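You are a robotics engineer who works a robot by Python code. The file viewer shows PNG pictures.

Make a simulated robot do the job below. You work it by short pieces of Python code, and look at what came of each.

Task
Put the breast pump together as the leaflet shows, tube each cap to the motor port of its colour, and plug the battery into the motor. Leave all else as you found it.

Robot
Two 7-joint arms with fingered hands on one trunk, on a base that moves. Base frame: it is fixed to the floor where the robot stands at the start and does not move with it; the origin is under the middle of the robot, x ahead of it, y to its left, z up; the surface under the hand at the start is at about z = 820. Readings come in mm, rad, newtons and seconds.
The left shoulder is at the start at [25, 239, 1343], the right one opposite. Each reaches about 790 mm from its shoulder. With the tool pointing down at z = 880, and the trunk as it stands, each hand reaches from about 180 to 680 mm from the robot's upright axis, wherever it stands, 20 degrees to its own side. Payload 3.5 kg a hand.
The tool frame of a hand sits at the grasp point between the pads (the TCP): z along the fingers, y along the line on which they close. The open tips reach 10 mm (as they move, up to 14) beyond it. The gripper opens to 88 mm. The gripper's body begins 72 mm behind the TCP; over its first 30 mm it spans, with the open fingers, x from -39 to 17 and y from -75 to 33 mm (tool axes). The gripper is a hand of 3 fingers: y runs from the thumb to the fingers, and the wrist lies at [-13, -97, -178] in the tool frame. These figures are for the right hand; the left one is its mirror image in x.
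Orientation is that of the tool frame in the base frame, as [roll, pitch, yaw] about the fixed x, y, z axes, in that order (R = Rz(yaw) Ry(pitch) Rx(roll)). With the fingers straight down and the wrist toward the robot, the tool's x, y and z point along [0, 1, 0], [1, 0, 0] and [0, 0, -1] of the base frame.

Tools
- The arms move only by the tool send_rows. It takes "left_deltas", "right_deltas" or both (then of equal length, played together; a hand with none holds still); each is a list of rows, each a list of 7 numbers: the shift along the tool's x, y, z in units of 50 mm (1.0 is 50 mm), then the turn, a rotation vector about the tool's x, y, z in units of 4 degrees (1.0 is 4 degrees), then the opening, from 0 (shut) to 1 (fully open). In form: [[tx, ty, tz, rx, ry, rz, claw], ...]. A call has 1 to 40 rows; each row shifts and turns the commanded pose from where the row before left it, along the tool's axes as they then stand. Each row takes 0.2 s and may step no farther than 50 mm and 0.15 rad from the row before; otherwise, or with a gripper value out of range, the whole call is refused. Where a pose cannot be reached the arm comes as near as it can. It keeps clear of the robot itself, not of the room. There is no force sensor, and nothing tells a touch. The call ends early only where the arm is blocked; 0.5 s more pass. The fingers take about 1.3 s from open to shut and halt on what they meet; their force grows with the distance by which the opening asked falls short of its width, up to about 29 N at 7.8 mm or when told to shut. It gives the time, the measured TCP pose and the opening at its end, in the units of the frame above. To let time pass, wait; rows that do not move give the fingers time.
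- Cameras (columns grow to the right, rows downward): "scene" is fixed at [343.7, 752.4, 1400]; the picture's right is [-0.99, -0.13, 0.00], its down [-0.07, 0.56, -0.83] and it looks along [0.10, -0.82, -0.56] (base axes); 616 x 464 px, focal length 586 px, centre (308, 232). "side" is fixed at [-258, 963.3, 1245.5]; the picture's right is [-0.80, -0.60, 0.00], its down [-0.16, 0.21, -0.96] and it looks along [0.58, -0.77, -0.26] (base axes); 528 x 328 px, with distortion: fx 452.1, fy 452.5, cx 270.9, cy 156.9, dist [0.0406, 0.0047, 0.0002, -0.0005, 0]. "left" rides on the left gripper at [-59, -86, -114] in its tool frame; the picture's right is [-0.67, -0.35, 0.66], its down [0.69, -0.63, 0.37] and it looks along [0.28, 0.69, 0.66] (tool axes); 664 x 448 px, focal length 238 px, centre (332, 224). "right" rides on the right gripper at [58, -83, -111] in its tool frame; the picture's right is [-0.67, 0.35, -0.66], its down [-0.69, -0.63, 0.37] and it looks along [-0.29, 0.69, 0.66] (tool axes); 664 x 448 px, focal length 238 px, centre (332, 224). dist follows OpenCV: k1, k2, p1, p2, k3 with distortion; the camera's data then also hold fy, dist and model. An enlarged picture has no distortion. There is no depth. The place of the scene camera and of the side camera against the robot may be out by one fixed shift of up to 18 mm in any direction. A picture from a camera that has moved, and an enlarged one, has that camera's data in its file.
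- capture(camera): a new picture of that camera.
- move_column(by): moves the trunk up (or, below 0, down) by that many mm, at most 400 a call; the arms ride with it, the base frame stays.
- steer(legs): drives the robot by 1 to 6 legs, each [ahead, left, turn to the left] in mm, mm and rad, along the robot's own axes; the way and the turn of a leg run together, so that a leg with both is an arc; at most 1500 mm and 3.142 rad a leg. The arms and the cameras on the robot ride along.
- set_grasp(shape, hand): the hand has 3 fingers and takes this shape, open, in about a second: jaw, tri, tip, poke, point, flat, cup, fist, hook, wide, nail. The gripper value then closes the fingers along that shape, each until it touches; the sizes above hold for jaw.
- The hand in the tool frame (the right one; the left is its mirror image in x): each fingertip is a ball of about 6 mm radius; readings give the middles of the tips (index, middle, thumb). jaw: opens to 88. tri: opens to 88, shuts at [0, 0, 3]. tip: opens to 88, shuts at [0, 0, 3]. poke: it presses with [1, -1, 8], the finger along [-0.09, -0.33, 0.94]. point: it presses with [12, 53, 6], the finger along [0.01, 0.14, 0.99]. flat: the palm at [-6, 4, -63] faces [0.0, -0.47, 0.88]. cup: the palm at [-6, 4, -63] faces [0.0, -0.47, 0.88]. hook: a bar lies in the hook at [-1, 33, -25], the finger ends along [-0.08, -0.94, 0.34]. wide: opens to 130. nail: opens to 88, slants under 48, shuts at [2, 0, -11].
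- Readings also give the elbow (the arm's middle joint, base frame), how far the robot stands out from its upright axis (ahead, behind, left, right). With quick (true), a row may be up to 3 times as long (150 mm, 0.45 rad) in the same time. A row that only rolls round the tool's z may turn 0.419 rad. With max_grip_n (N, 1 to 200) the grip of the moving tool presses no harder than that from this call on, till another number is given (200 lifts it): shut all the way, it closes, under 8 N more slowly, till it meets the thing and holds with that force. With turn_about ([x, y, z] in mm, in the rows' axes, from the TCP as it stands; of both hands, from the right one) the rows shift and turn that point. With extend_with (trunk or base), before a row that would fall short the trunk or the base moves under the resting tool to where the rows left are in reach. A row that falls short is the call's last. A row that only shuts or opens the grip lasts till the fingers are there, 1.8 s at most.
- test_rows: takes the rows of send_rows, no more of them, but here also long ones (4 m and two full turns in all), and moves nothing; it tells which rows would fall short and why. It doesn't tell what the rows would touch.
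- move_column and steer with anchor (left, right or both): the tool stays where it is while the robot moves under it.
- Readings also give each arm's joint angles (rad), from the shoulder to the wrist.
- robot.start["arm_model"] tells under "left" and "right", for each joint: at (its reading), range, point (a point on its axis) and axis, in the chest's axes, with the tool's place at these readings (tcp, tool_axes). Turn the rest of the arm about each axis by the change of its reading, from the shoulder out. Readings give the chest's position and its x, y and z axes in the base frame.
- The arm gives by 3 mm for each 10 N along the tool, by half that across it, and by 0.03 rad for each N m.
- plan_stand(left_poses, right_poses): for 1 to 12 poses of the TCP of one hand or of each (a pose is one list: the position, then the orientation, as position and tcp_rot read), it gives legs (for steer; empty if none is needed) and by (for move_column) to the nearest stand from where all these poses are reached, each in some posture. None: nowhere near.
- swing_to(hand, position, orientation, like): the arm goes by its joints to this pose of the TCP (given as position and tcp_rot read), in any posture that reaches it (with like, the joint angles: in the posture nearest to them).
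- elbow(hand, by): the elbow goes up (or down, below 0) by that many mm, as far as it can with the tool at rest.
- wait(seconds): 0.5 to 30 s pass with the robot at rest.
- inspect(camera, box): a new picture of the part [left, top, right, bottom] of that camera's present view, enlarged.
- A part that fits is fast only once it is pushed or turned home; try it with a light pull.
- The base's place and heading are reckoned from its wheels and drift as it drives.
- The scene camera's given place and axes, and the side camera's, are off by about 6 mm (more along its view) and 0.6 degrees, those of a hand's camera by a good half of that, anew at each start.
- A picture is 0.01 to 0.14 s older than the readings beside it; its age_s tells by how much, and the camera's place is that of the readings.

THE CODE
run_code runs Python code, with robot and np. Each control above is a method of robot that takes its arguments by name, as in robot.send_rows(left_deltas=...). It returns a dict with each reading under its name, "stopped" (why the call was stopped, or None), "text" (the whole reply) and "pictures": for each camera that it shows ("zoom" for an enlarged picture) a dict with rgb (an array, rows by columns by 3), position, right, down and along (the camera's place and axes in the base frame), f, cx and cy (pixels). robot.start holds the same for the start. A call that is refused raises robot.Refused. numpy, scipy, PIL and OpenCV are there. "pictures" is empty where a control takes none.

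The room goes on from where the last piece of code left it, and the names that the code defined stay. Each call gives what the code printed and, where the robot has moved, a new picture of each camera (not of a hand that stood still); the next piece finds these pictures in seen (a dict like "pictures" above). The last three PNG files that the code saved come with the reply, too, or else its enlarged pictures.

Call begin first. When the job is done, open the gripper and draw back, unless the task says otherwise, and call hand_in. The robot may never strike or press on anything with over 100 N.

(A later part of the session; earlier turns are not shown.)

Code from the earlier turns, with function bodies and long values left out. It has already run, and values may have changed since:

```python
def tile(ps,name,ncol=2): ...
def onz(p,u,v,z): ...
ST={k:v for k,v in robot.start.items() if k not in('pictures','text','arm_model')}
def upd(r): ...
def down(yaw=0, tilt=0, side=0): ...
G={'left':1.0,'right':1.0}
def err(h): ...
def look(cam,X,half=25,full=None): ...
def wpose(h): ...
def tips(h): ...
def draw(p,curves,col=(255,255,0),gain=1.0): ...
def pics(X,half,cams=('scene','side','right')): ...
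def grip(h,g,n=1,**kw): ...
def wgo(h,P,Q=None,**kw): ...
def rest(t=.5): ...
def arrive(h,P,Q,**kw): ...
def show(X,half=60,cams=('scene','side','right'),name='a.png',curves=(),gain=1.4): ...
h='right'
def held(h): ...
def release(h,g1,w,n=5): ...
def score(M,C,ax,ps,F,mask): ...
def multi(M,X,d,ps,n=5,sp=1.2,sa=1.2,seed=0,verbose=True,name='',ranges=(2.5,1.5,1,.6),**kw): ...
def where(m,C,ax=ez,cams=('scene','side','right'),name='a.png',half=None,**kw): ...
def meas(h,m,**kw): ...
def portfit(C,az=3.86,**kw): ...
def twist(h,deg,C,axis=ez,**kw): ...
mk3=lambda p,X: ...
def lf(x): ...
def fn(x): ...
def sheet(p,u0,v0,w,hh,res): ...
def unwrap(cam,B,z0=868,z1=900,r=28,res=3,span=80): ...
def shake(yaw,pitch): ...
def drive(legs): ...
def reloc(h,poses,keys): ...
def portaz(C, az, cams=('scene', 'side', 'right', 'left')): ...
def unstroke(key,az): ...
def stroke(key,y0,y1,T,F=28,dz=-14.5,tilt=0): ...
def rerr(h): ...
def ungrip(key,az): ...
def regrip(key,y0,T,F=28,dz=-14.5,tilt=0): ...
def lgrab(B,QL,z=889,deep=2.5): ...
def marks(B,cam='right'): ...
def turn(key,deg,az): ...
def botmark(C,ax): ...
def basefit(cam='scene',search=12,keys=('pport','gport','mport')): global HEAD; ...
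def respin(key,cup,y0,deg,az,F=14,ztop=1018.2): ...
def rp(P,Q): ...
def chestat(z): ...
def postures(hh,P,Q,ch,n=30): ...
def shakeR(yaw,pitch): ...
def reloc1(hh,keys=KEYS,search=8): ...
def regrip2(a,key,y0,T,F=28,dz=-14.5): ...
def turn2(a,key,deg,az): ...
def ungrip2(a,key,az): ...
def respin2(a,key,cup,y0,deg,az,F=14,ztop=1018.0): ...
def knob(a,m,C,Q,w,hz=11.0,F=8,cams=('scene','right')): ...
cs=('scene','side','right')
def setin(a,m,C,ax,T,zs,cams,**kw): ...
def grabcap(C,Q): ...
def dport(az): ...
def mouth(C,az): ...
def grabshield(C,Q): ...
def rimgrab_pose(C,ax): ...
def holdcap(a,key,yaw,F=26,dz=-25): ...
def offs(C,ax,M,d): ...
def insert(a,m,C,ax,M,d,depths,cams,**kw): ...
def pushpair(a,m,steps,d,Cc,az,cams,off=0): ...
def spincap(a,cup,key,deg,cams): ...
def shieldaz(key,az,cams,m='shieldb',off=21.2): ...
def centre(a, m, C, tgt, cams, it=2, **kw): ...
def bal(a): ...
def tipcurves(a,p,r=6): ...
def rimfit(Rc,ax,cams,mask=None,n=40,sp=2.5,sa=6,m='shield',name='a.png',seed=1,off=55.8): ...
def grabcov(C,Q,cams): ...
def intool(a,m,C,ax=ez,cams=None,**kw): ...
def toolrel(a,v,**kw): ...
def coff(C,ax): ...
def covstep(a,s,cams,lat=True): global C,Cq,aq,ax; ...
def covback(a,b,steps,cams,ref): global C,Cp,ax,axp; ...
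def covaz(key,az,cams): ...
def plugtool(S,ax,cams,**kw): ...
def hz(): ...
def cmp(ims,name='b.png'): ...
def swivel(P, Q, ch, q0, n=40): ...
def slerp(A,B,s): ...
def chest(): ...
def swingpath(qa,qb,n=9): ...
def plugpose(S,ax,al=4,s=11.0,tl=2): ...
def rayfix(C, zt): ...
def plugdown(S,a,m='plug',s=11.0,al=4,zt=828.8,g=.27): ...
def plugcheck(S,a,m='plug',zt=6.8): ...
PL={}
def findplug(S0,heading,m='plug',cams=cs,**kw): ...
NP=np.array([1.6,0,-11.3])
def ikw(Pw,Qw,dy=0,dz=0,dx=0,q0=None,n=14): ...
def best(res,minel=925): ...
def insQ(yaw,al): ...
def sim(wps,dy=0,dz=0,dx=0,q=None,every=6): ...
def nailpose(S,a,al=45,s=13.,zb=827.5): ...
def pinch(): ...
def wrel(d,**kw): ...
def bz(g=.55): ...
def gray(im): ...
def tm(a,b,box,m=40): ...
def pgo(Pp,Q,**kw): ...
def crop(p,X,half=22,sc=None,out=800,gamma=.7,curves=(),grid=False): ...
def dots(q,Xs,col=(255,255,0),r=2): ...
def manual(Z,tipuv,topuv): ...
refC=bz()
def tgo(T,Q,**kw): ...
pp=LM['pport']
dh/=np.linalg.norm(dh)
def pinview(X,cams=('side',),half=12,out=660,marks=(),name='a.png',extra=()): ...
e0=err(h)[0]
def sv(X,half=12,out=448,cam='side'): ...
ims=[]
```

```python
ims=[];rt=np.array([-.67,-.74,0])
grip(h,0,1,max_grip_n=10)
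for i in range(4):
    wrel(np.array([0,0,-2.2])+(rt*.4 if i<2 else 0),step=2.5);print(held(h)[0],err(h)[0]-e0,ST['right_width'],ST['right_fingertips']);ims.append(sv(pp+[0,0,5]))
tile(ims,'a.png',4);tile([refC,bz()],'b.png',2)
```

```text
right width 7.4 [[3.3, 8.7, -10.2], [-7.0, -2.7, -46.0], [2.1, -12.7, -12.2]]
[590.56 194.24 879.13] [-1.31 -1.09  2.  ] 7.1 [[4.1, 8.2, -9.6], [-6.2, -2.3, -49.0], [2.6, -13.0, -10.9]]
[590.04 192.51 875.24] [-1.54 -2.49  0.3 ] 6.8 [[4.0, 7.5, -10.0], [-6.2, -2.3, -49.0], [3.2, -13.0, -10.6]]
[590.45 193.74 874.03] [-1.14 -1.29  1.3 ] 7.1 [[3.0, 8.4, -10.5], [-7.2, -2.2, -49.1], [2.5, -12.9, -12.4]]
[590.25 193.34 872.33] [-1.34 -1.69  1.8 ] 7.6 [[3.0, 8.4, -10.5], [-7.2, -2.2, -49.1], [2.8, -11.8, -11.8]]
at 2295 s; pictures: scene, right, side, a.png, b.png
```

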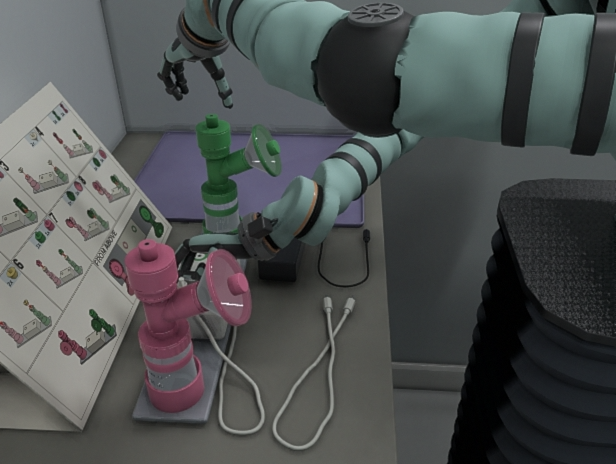

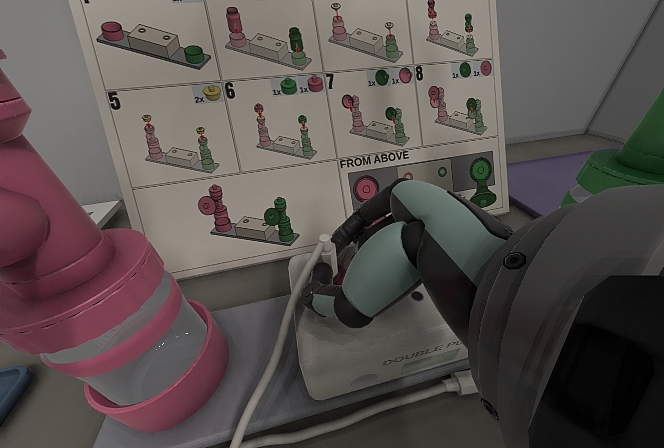

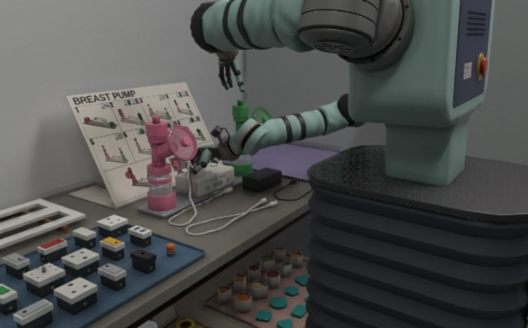

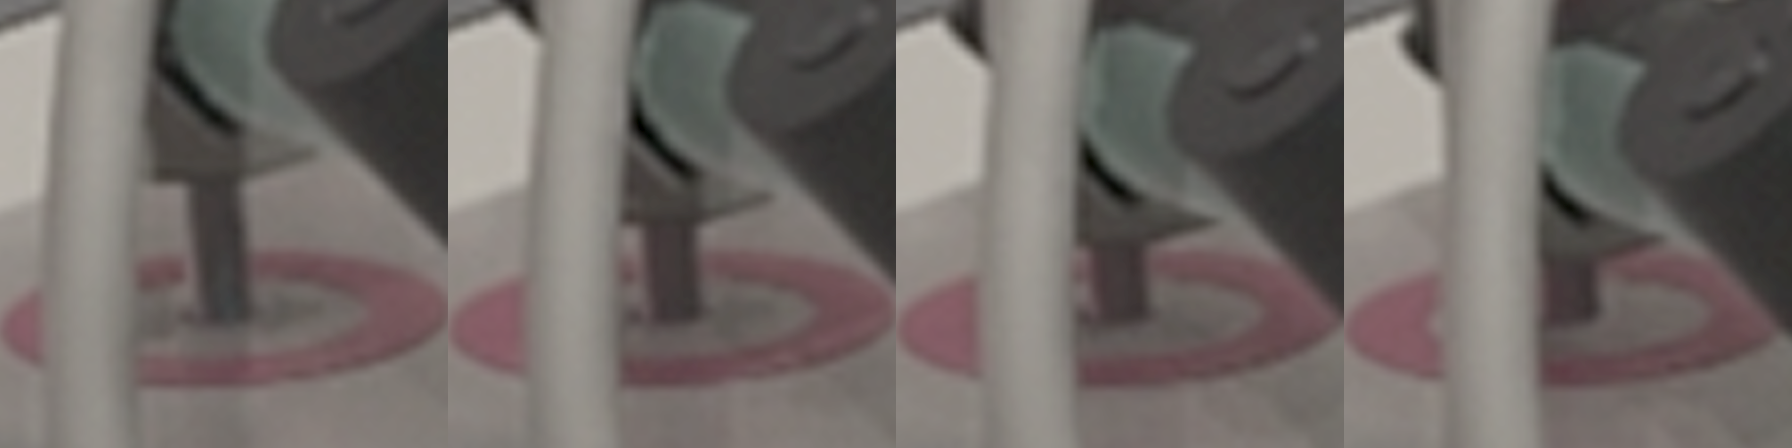

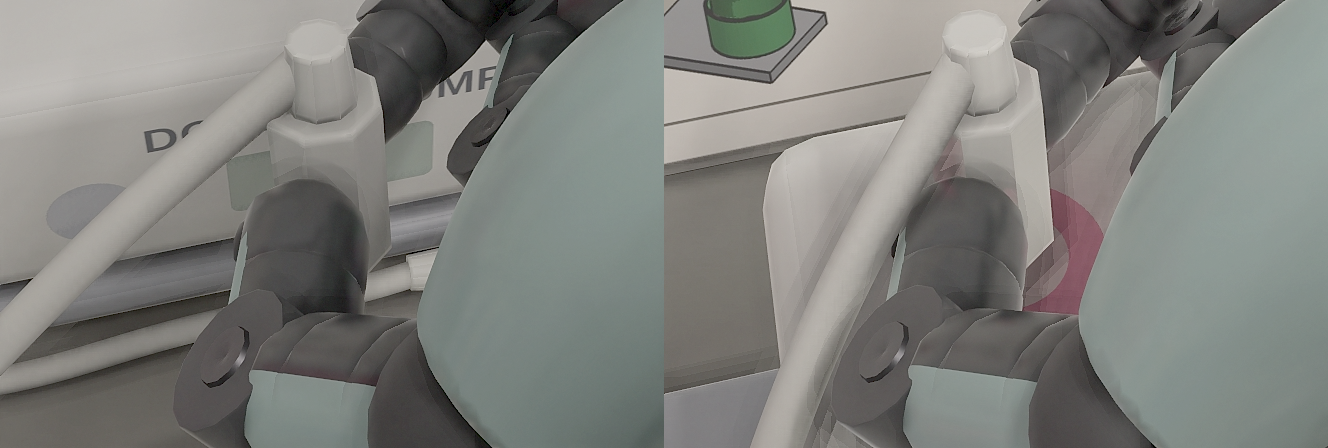

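```python
ims=[];i2=[]
grip(h,0,1,max_grip_n=15)
for i in range(4):
    wrel(np.array([0,0,-2.]),step=2.5);print(held(h)[0],err(h)[0]-e0,ST['right_width'],ST['right_fingertips']);ims.append(sv(pp+[0,0,5]));i2.append(bz())
tile(ims,'a.png',4);tile(i2,'b.png',2)
```

```text
right width 7.3 [[3.0, 8.4, -10.5], [-7.2, -2.2, -49.1], [2.8, -11.8, -11.8]]
[590.9  193.6  871.33] [-0.74 -1.39  2.8 ] 7.2 [[3.0, 8.4, -10.5], [-7.2, -2.2, -49.1], [2.8, -11.8, -11.8]]
[590.41 193.51 870.23] [-1.24 -1.49  3.7 ] 7.4 [[3.0, 8.4, -10.5], [-7.2, -2.2, -49.1], [4.2, -12.1, -12.4]]
[591.7  193.95 867.62] [ 0.06 -1.09  3.1 ] 7.4 [[3.0, 8.4, -10.5], [-7.2, -2.2, -49.1], [4.2, -12.1, -12.4]]
[591.08 193.81 866.24] [-0.54 -1.19  3.7 ] 7.4 [[3.0, 8.4, -10.5], [-7.2, -2.2, -49.1], [4.2, -12.1, -12.4]]
at 2300 s; pictures: scene, right, side, a.png, b.png
```

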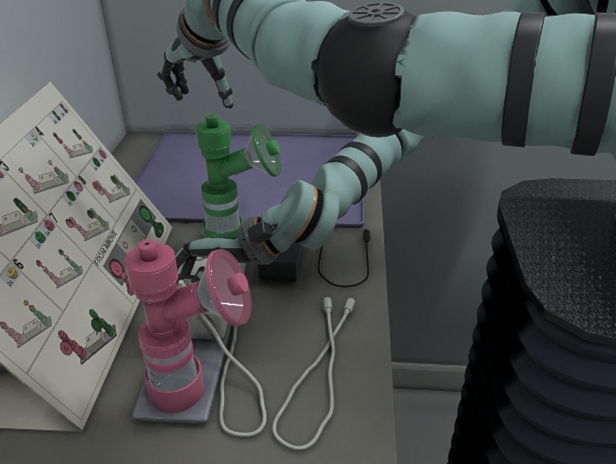

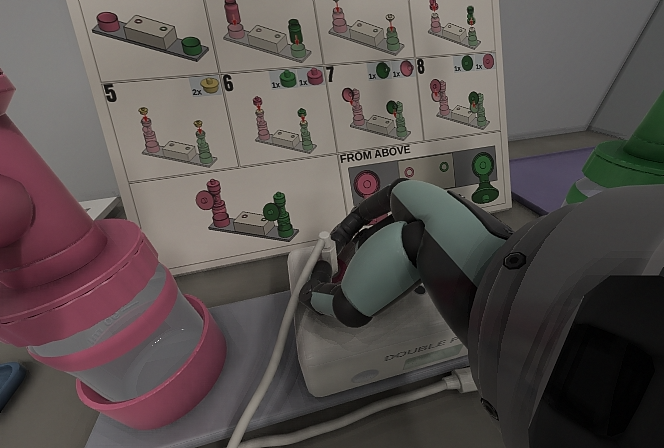

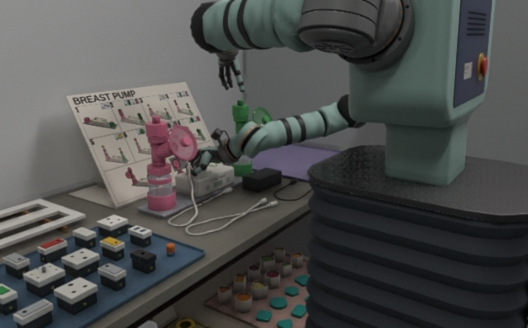

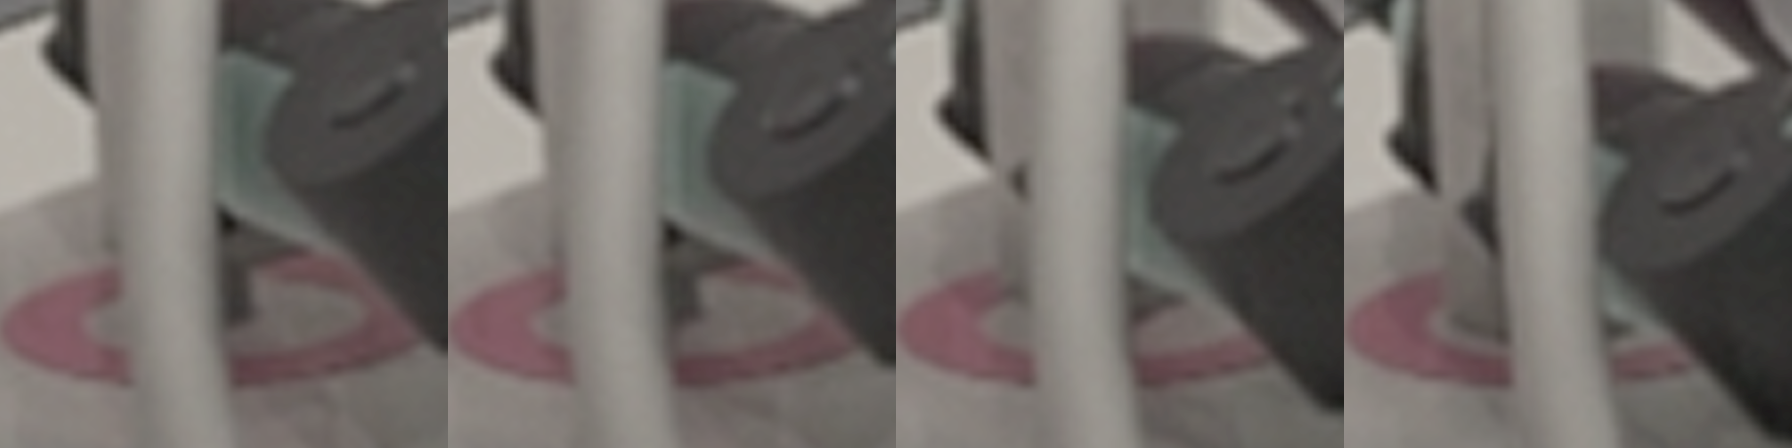

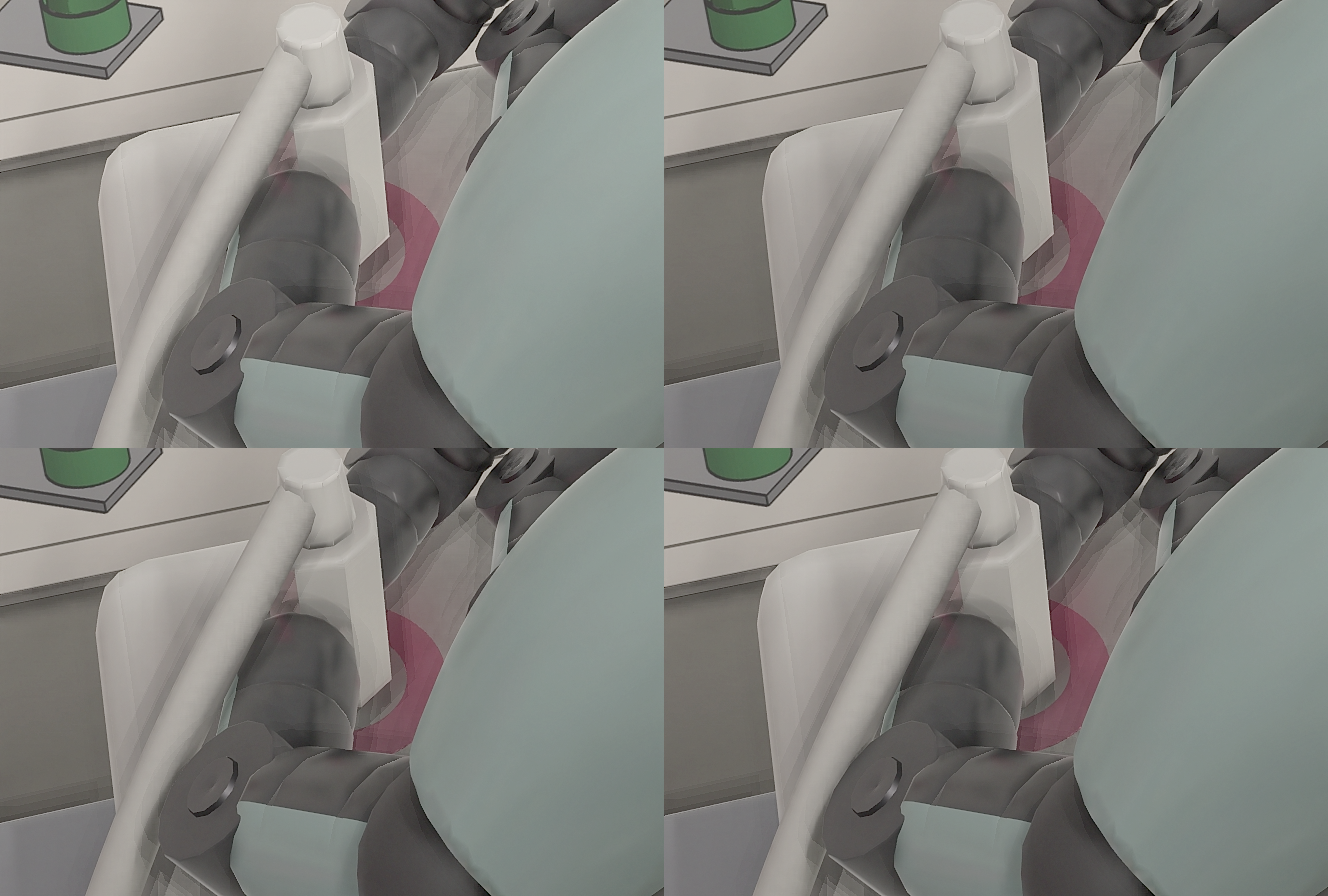

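```python
ims=[];i2=[]
for i in range(2):
    wrel(np.array([0,0,-2.]),step=2.5);print(held(h)[0],err(h)[0]-e0,ST['right_width'],ST['right_fingertips']);ims.append(sv(pp+[0,0,5]));i2.append(bz())
wrel(np.array([0,0,6.5]),step=2.5);print(held(h)[0],err(h)[0]-e0,ST['right_width'],ST['right_fingertips']);ims.append(sv(pp+[0,0,5]));i2.append(bz())
tile(ims,'a.png',4);tile(i2,'b.png',3)
```

```text
[590.61 194.41 865.83] [-1.04 -0.59  5.3 ] 7.5 [[3.0, 8.4, -10.5], [-7.2, -2.2, -49.1], [4.2, -12.1, -12.4]]
[591.31 193.43 865.12] [-0.34 -1.59  6.6 ] 7.7 [[4.1, 7.9, -9.9], [-7.2, -2.2, -49.1], [4.2, -12.1, -12.4]]
[591.47 194.39 867.44] [-0.14 -0.59  2.4 ] 6.8 [[2.2, 7.8, -10.0], [-7.2, -2.2, -49.1], [2.7, -11.6, -12.3]]
at 2303 s; pictures: scene, side, a.png, b.png
```

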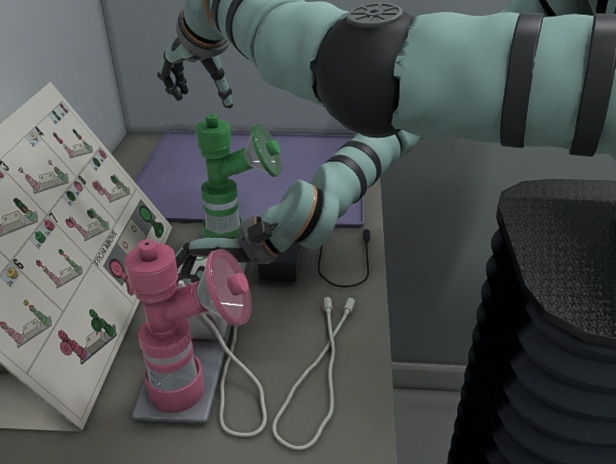

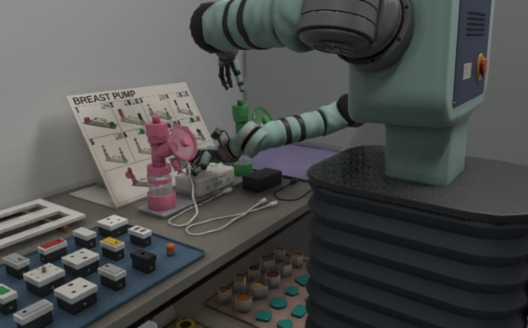

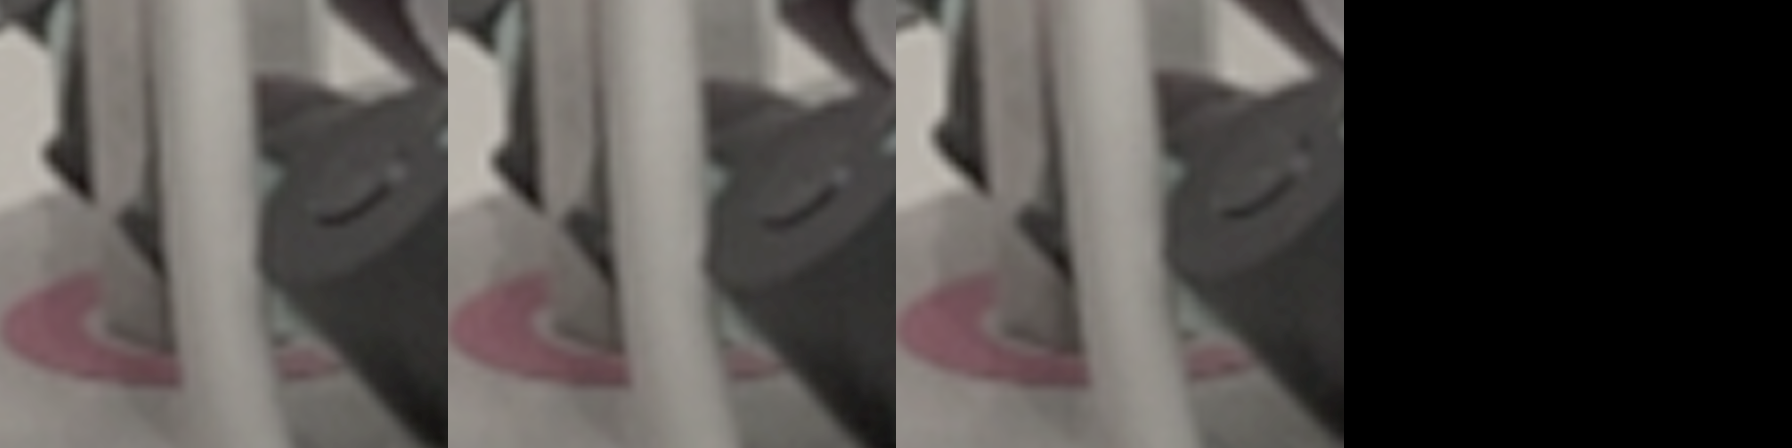

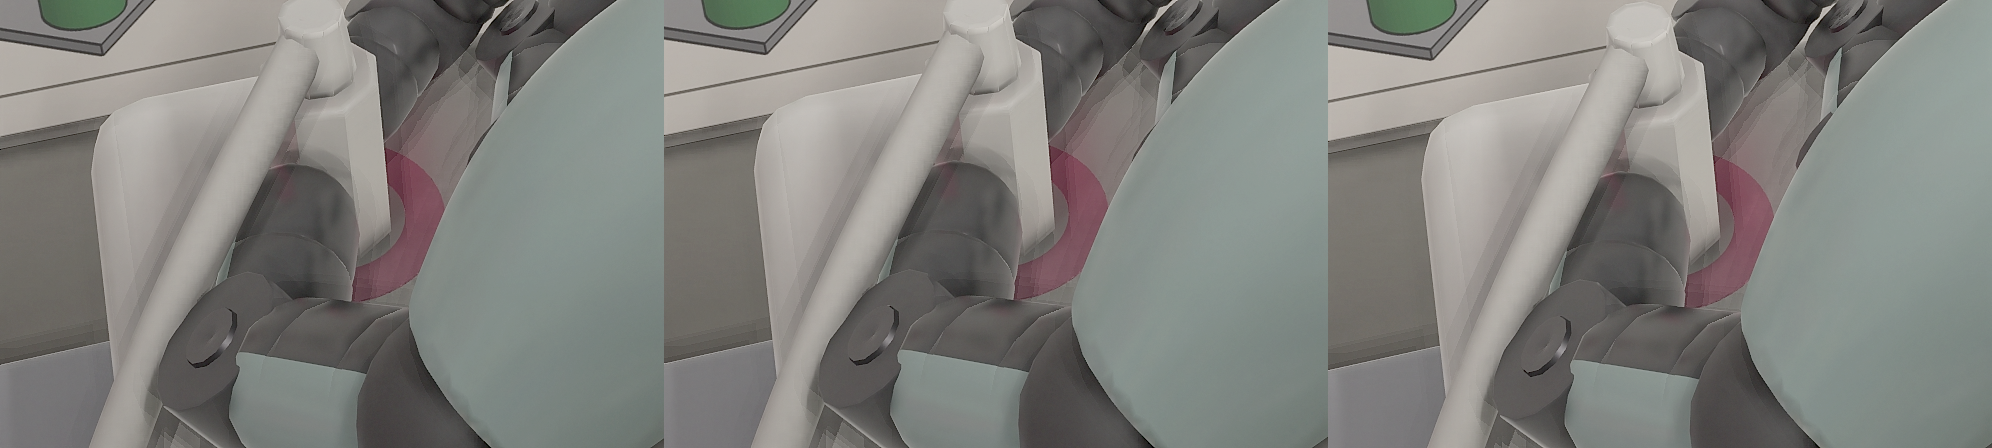

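```python
ims=[];i2=[]
for dz in (2,1.2,1.2):
    wrel(np.array([0,0,dz]),step=2.5);print(held(h)[0],err(h)[0]-e0,ST['right_width'],ST['right_fingertips']);ims.append(sv(pp+[0,0,5]));i2.append(bz())
tile(ims,'a.png',4);tile(i2,'b.png',3)
```

```text
[591.14 193.79 867.65] [-0.44 -1.19  0.6 ] 5.7 [[2.6, 7.8, -8.7], [-7.1, -1.6, -50.4], [3.4, -11.3, -10.7]]
[591.24 193.83 867.94] [-0.34 -1.19 -0.3 ] 5.9 [[3.1, 8.2, -10.2], [-7.4, -0.7, -48.8], [1.5, -14.1, -11.0]]
[591.17 195.05 868.73] [-0.44  0.01 -0.7 ] 4.8 [[2.9, 7.7, -8.8], [-7.4, -0.7, -48.8], [1.5, -12.0, -11.5]]
at 2307 s; pictures: scene, side, a.png, b.png
```

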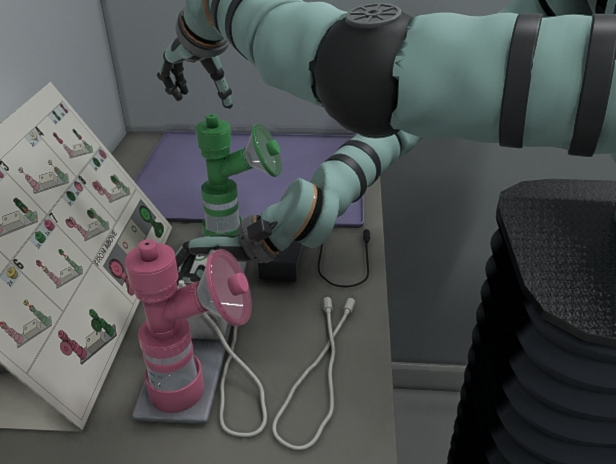

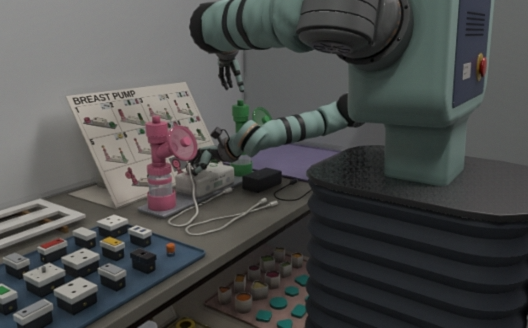

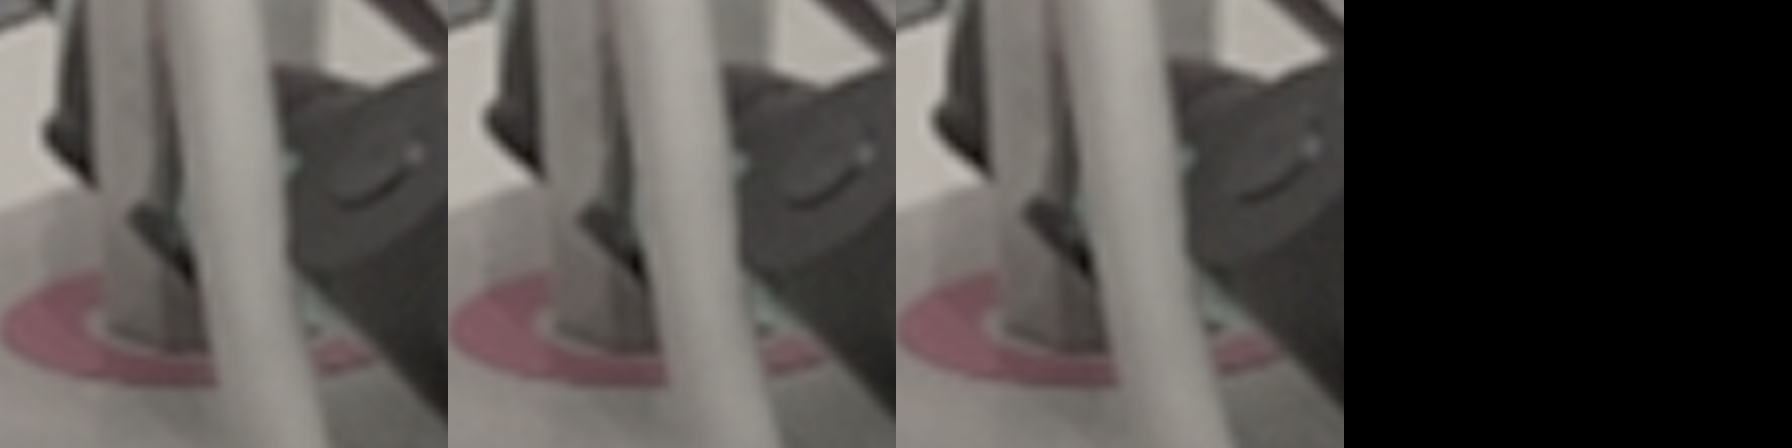

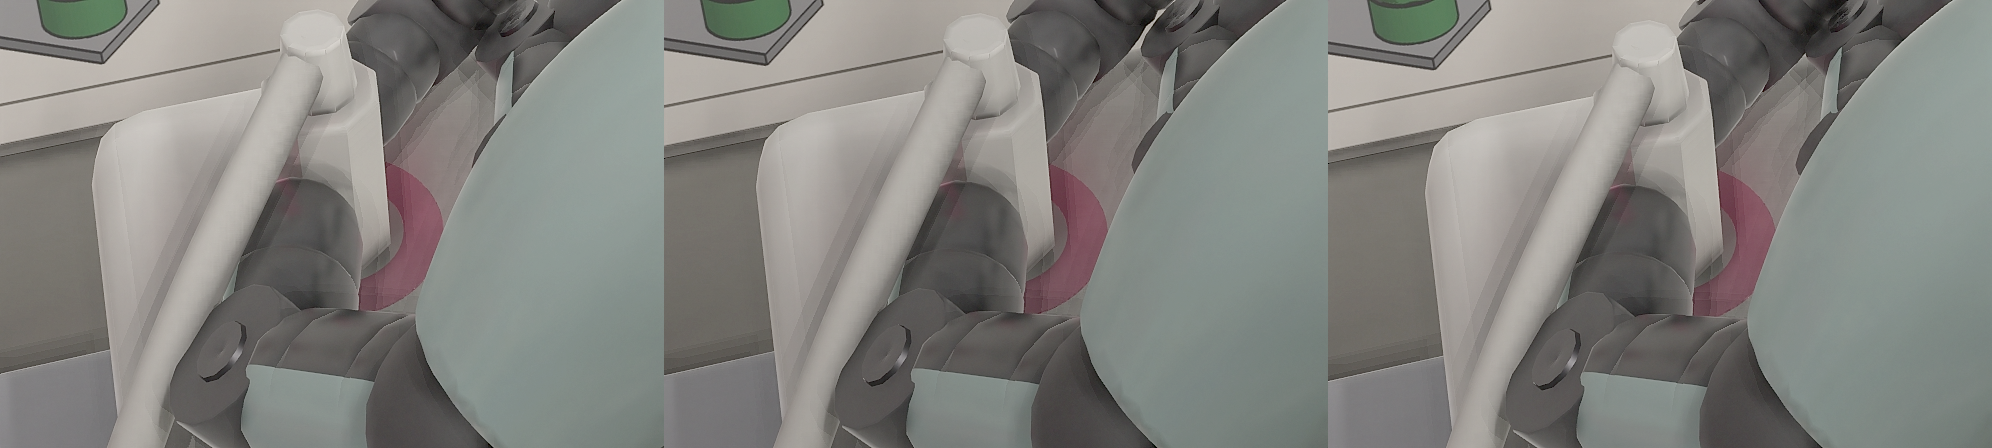

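```python
wrel([0,0,-1.5],step=2)
release(h,.2,11,n=5);rest()
p,R=wpose(h);fw=R[:,2]*[1,1,0];fw/=np.linalg.norm(fw)
wrel(-fw*20+[0,0,5],step=4);wrel(-fw*30+[0,0,35],step=8)
ps=show(pp+[0,0,15],45,cs,'a.png')
print(pinch())
```

```text
right open 18.7
[563.11 152.43 932.48]
at 2315 s; pictures: scene, right, side, a.png
```

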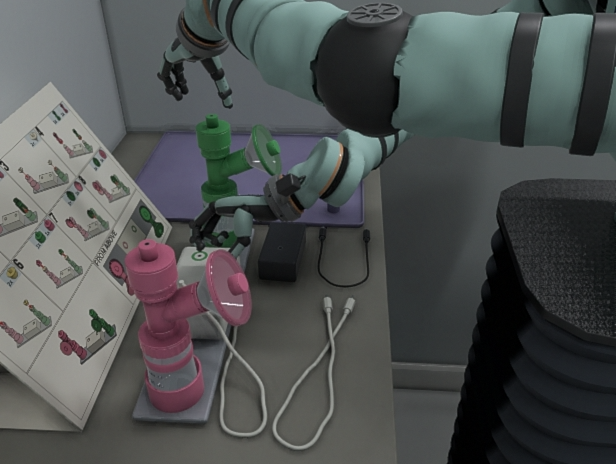

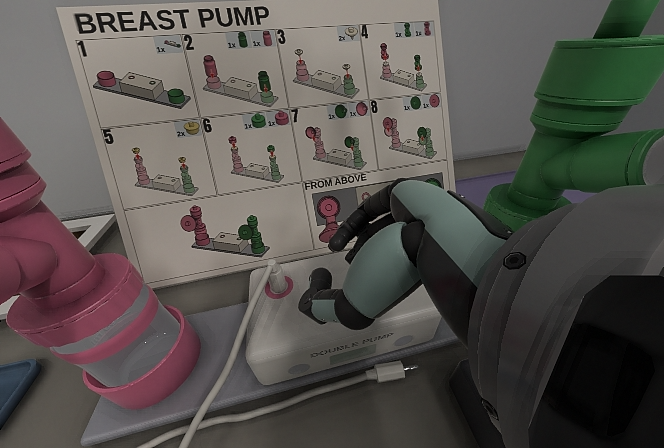

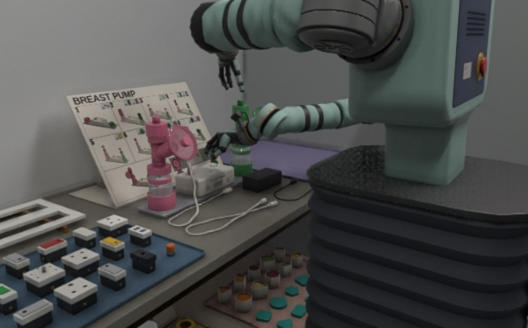

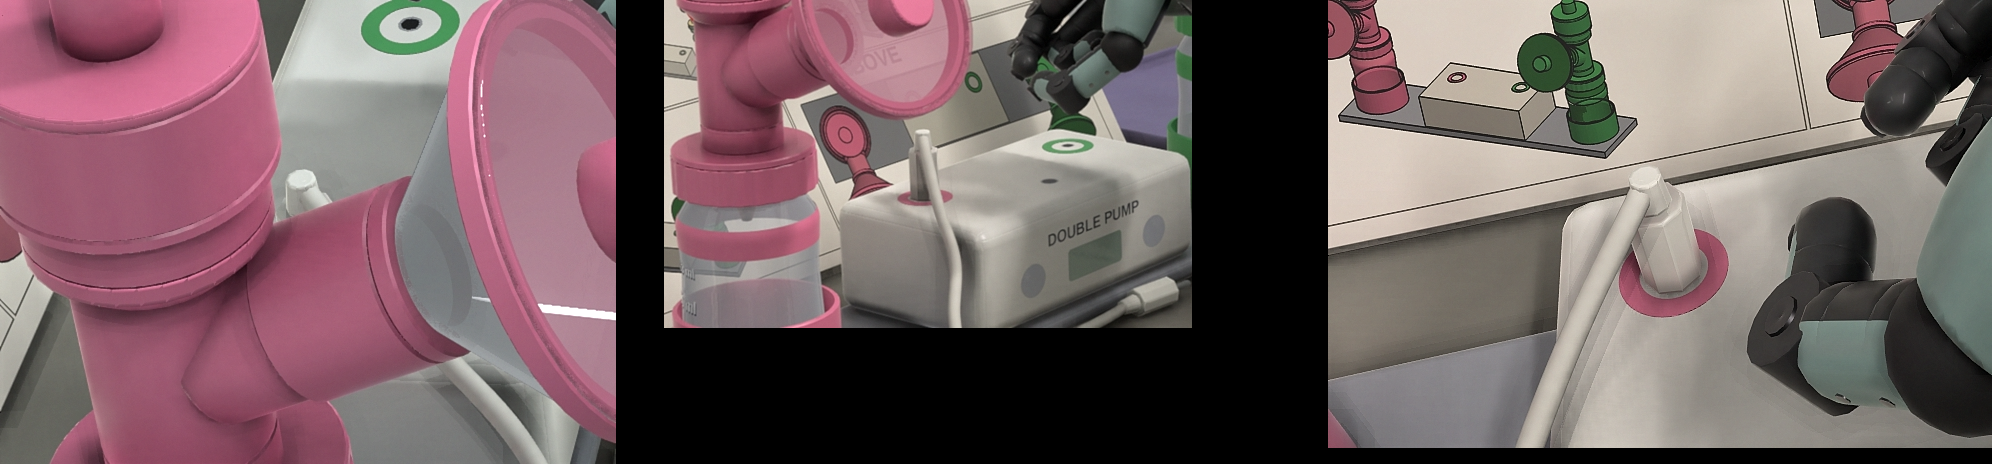

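```python
pgo2=lambda Pp,Q,**kw: wgo(h,np.array(Pp,float)-Q@NP,Q,**{**dict(step=14,astep=4,quiet=True),**kw})
pgo2([480,110,935],insQ(60,45));pgo2([470,90,930],down(0,0,0));rest()
ps=show([525,140,825],50,cs,'b.png')
S,a=findplug([528,125,825.3],0,sp=5,n=50);PL['D']=(S,a)
```

```text
plug score 58/235 C [522.36 131.51 825.39] ax [  9.61 -79.46  -4.29]
at 2320 s; pictures: scene, right, side, b.png, a.png
```

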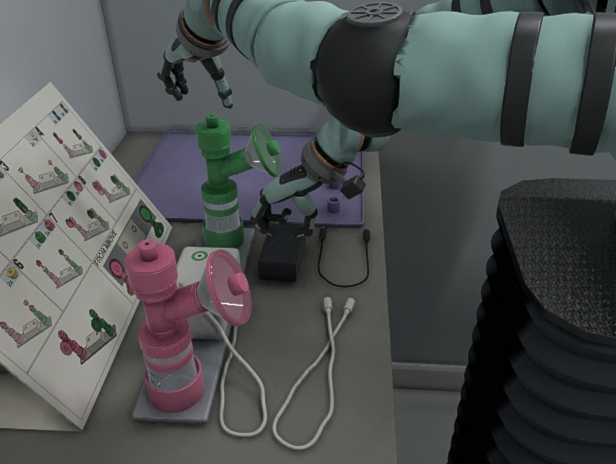

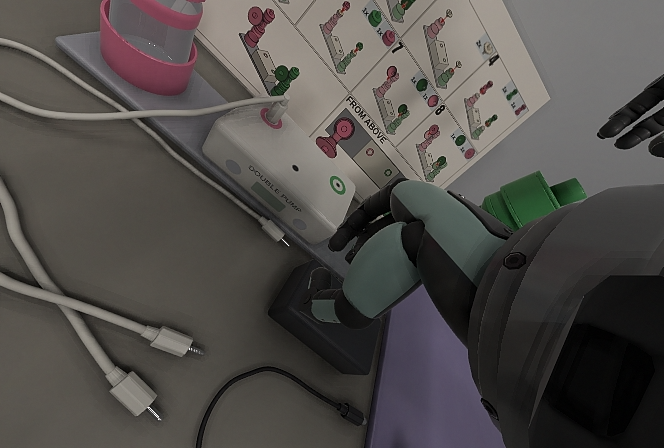

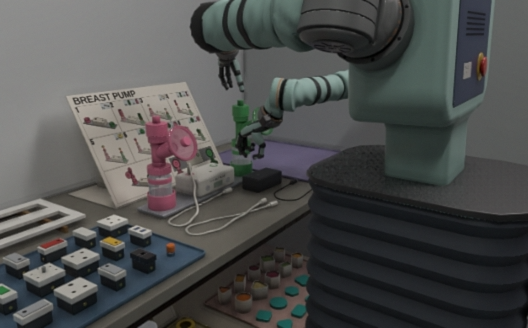

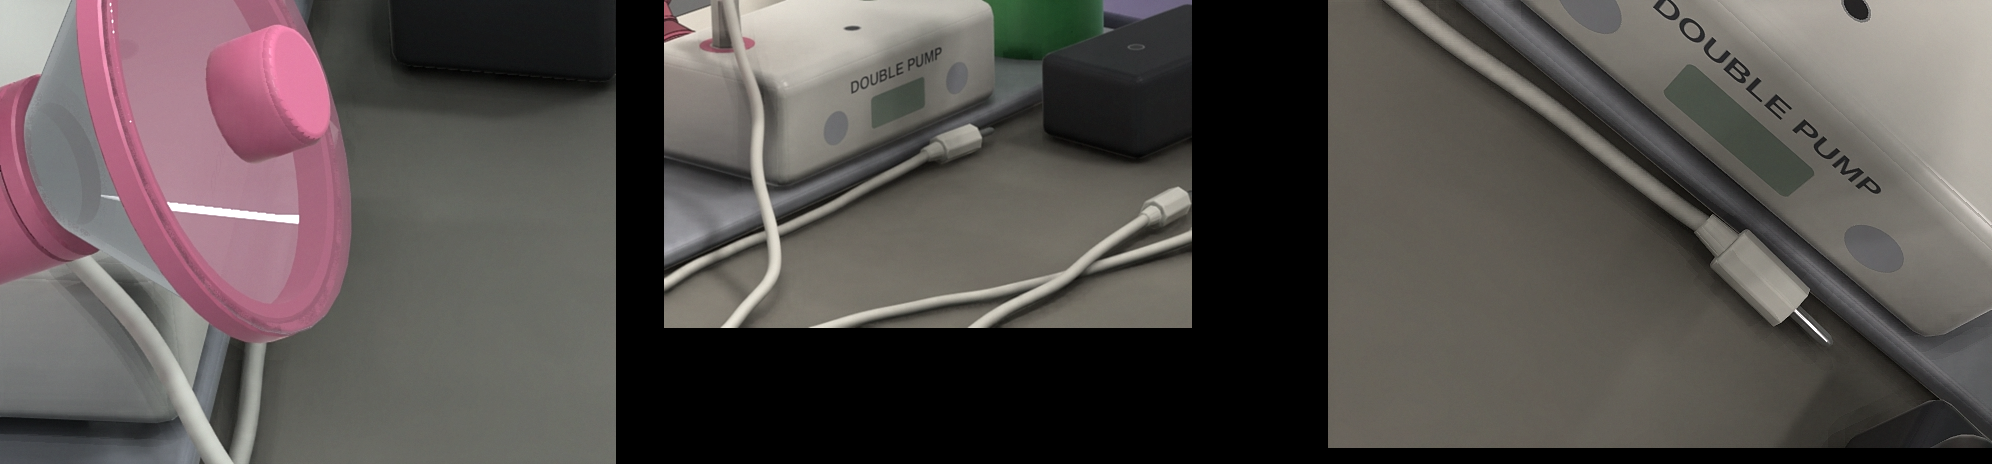

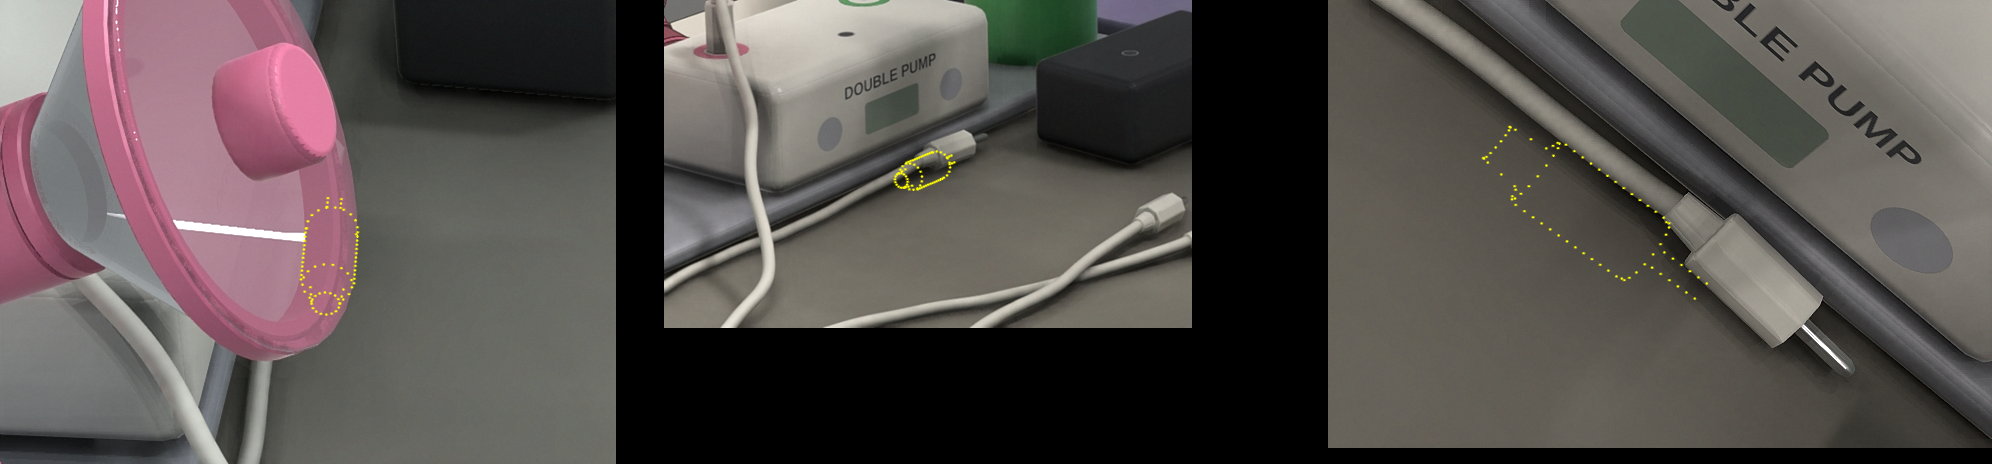

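```python
S0=onz(ps[2],466,309,825.3);T0=onz(ps[2],502,343,825.3);print(S0,T0)
S,a=findplug(S0,np.degrees(np.arctan2((T0-S0)[0],-(T0-S0)[1])),cams=('side','right'),sp=1.5);PL['D']=(S,a)
for uv in ((170,40),(400,225),(600,385)): print(onz(ps[2],*uv,826))
print(onz(ps[2],600,335,831),onz(ps[2],190,12,831))
```

```text
[532.31 102.17 825.3 ] [532.02  89.47 825.3 ]
plug score 102/159 C [531.67 102.99 825.53] ax [ -2.26 -87.64   0.68]
[531.77 193.51 826.  ]
[537.11 128.16 826.  ]
[542.86  60.57 826.  ]
[551.34  69.77 831.  ] [537.55 194.86 831.  ]
at 2320 s; pictures: a.png
```

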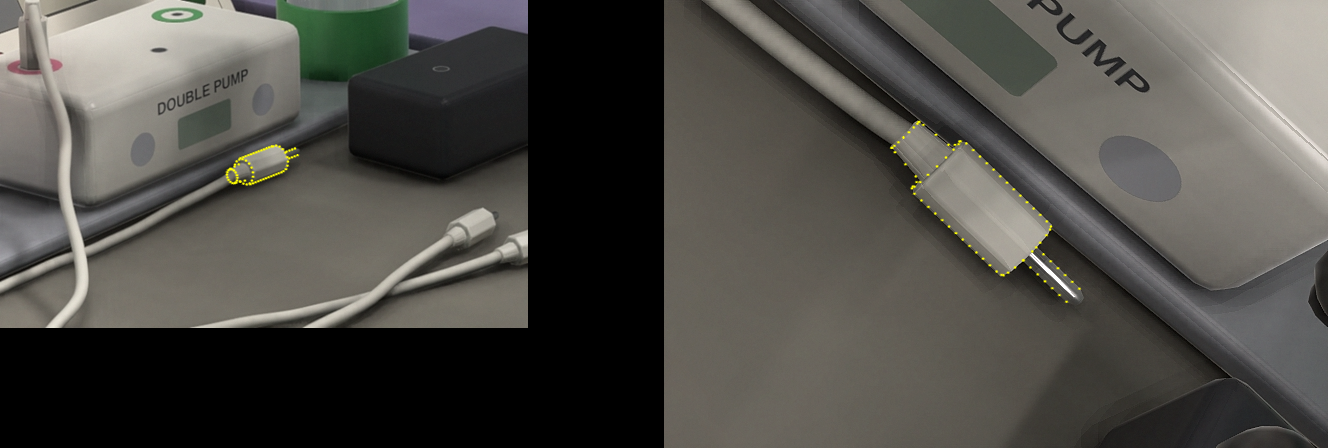

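```python
wgo(h,[440,100,915],down(0,5,0),step=14,quiet=True)
upd(robot.set_grasp(shape='point',hand='right'));G[h]=1.0;rest();print(ST['right_fingertips'],ST['right_width'])
def igo(X,Q,**kw):
    t=np.array(ST['right_fingertips'][0]);wgo(h,np.array(X,float)-Q@t,Q,**{**dict(step=10,quiet=True),**kw});rest()
Qp=down(0,5,0);X=S-15*a;X[2]=850
igo(X+[-20,0,30],Qp);t=np.array(ST['right_fingertips'][0]);arrive(h,X-Qp@t,Qp,step=6);print(tips(h))
ps=pics(X,40,('side','right'));tile([draw(q,tipcurves(h,q),gain=2) for q in ps if q is not None],'c.png',2)
```

```text
[[11.5, 52.9, -0.4], [-7.7, -6.0, -48.9], [15.9, 26.3, -23.0]] 0.0
right arrived [479.13 107.91 843.7 ] off [-0.46  1.44 -1.29] [ 0.17 -0.19  0.  ] elb [292.7, -178.9, 1084.2]
[[531.78 119.4  848.92]
 [468.73 100.06 891.83]
 [503.24 123.74 869.03]]
at 2328 s; pictures: scene, right, side, c.png
```

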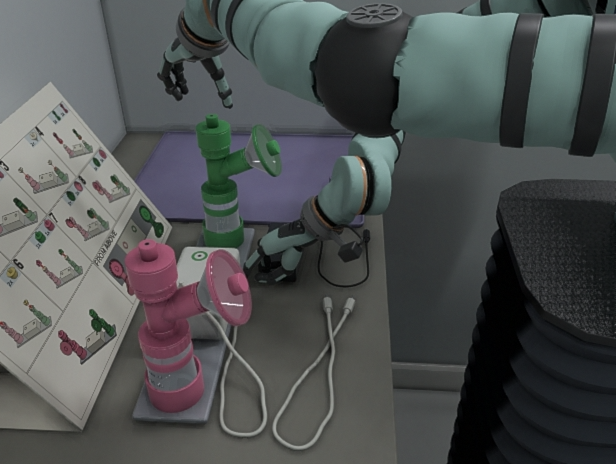

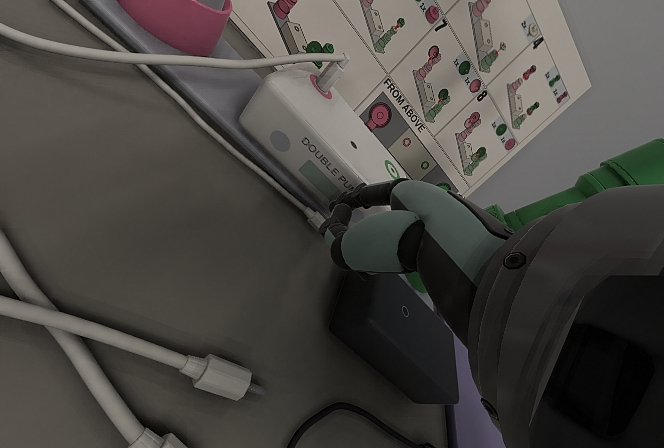

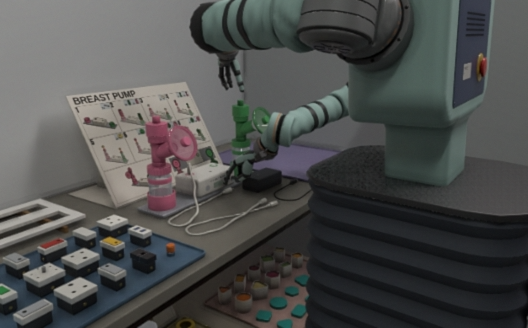

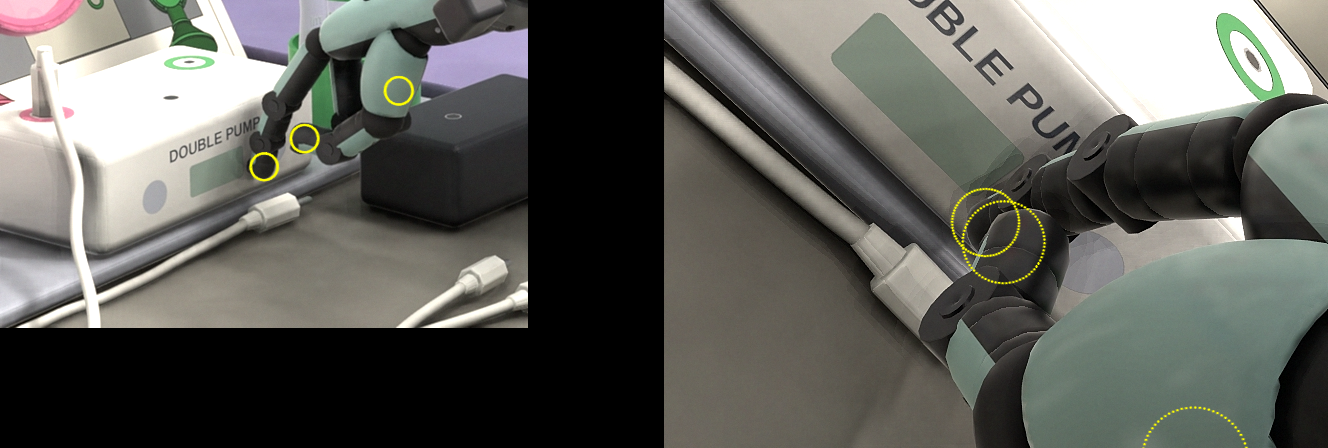

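```python
wrel([.8,-1.5,-8],step=3);e0=err(h)[0];print(tips(h)[0])
for i in range(4):
    wrel([0,0,-1.5],step=2);d=err(h)[0]-e0;print(tips(h)[0],d,ST['right_fingertips'][0])
    if tips(h)[0][2]-0<837.0 or d[2]>1.4: break
ims=[sv(S-10*a,30)]
wrel([-14,0,0],step=2);print(tips(h)[0],err(h)[0]-e0);ims.append(sv(S-10*a,30))
ims.append(sv(S-10*a,30,cam='right'))
tile(ims,'a.png',3)
```

```text
[533.88 116.8  842.42]
[533.38 116.8  840.12] [-0.5  0.  -0.8] [11.5, 52.9, -0.4]
[533.88 115.5  838.32] [ 0.  -1.3 -1.1] [11.5, 52.9, -0.4]
[533.57 116.3  838.32] [-0.3 -0.5  0.3] [11.5, 52.9, -0.4]
[532.31 116.59 838.31] [-0.3  0.2  1.2] [11.1, 51.7, -1.1]
[521.12 116.31 836.49] [0.5  0.02 0.5 ]
at 2337 s; pictures: scene, right, side, a.png
```

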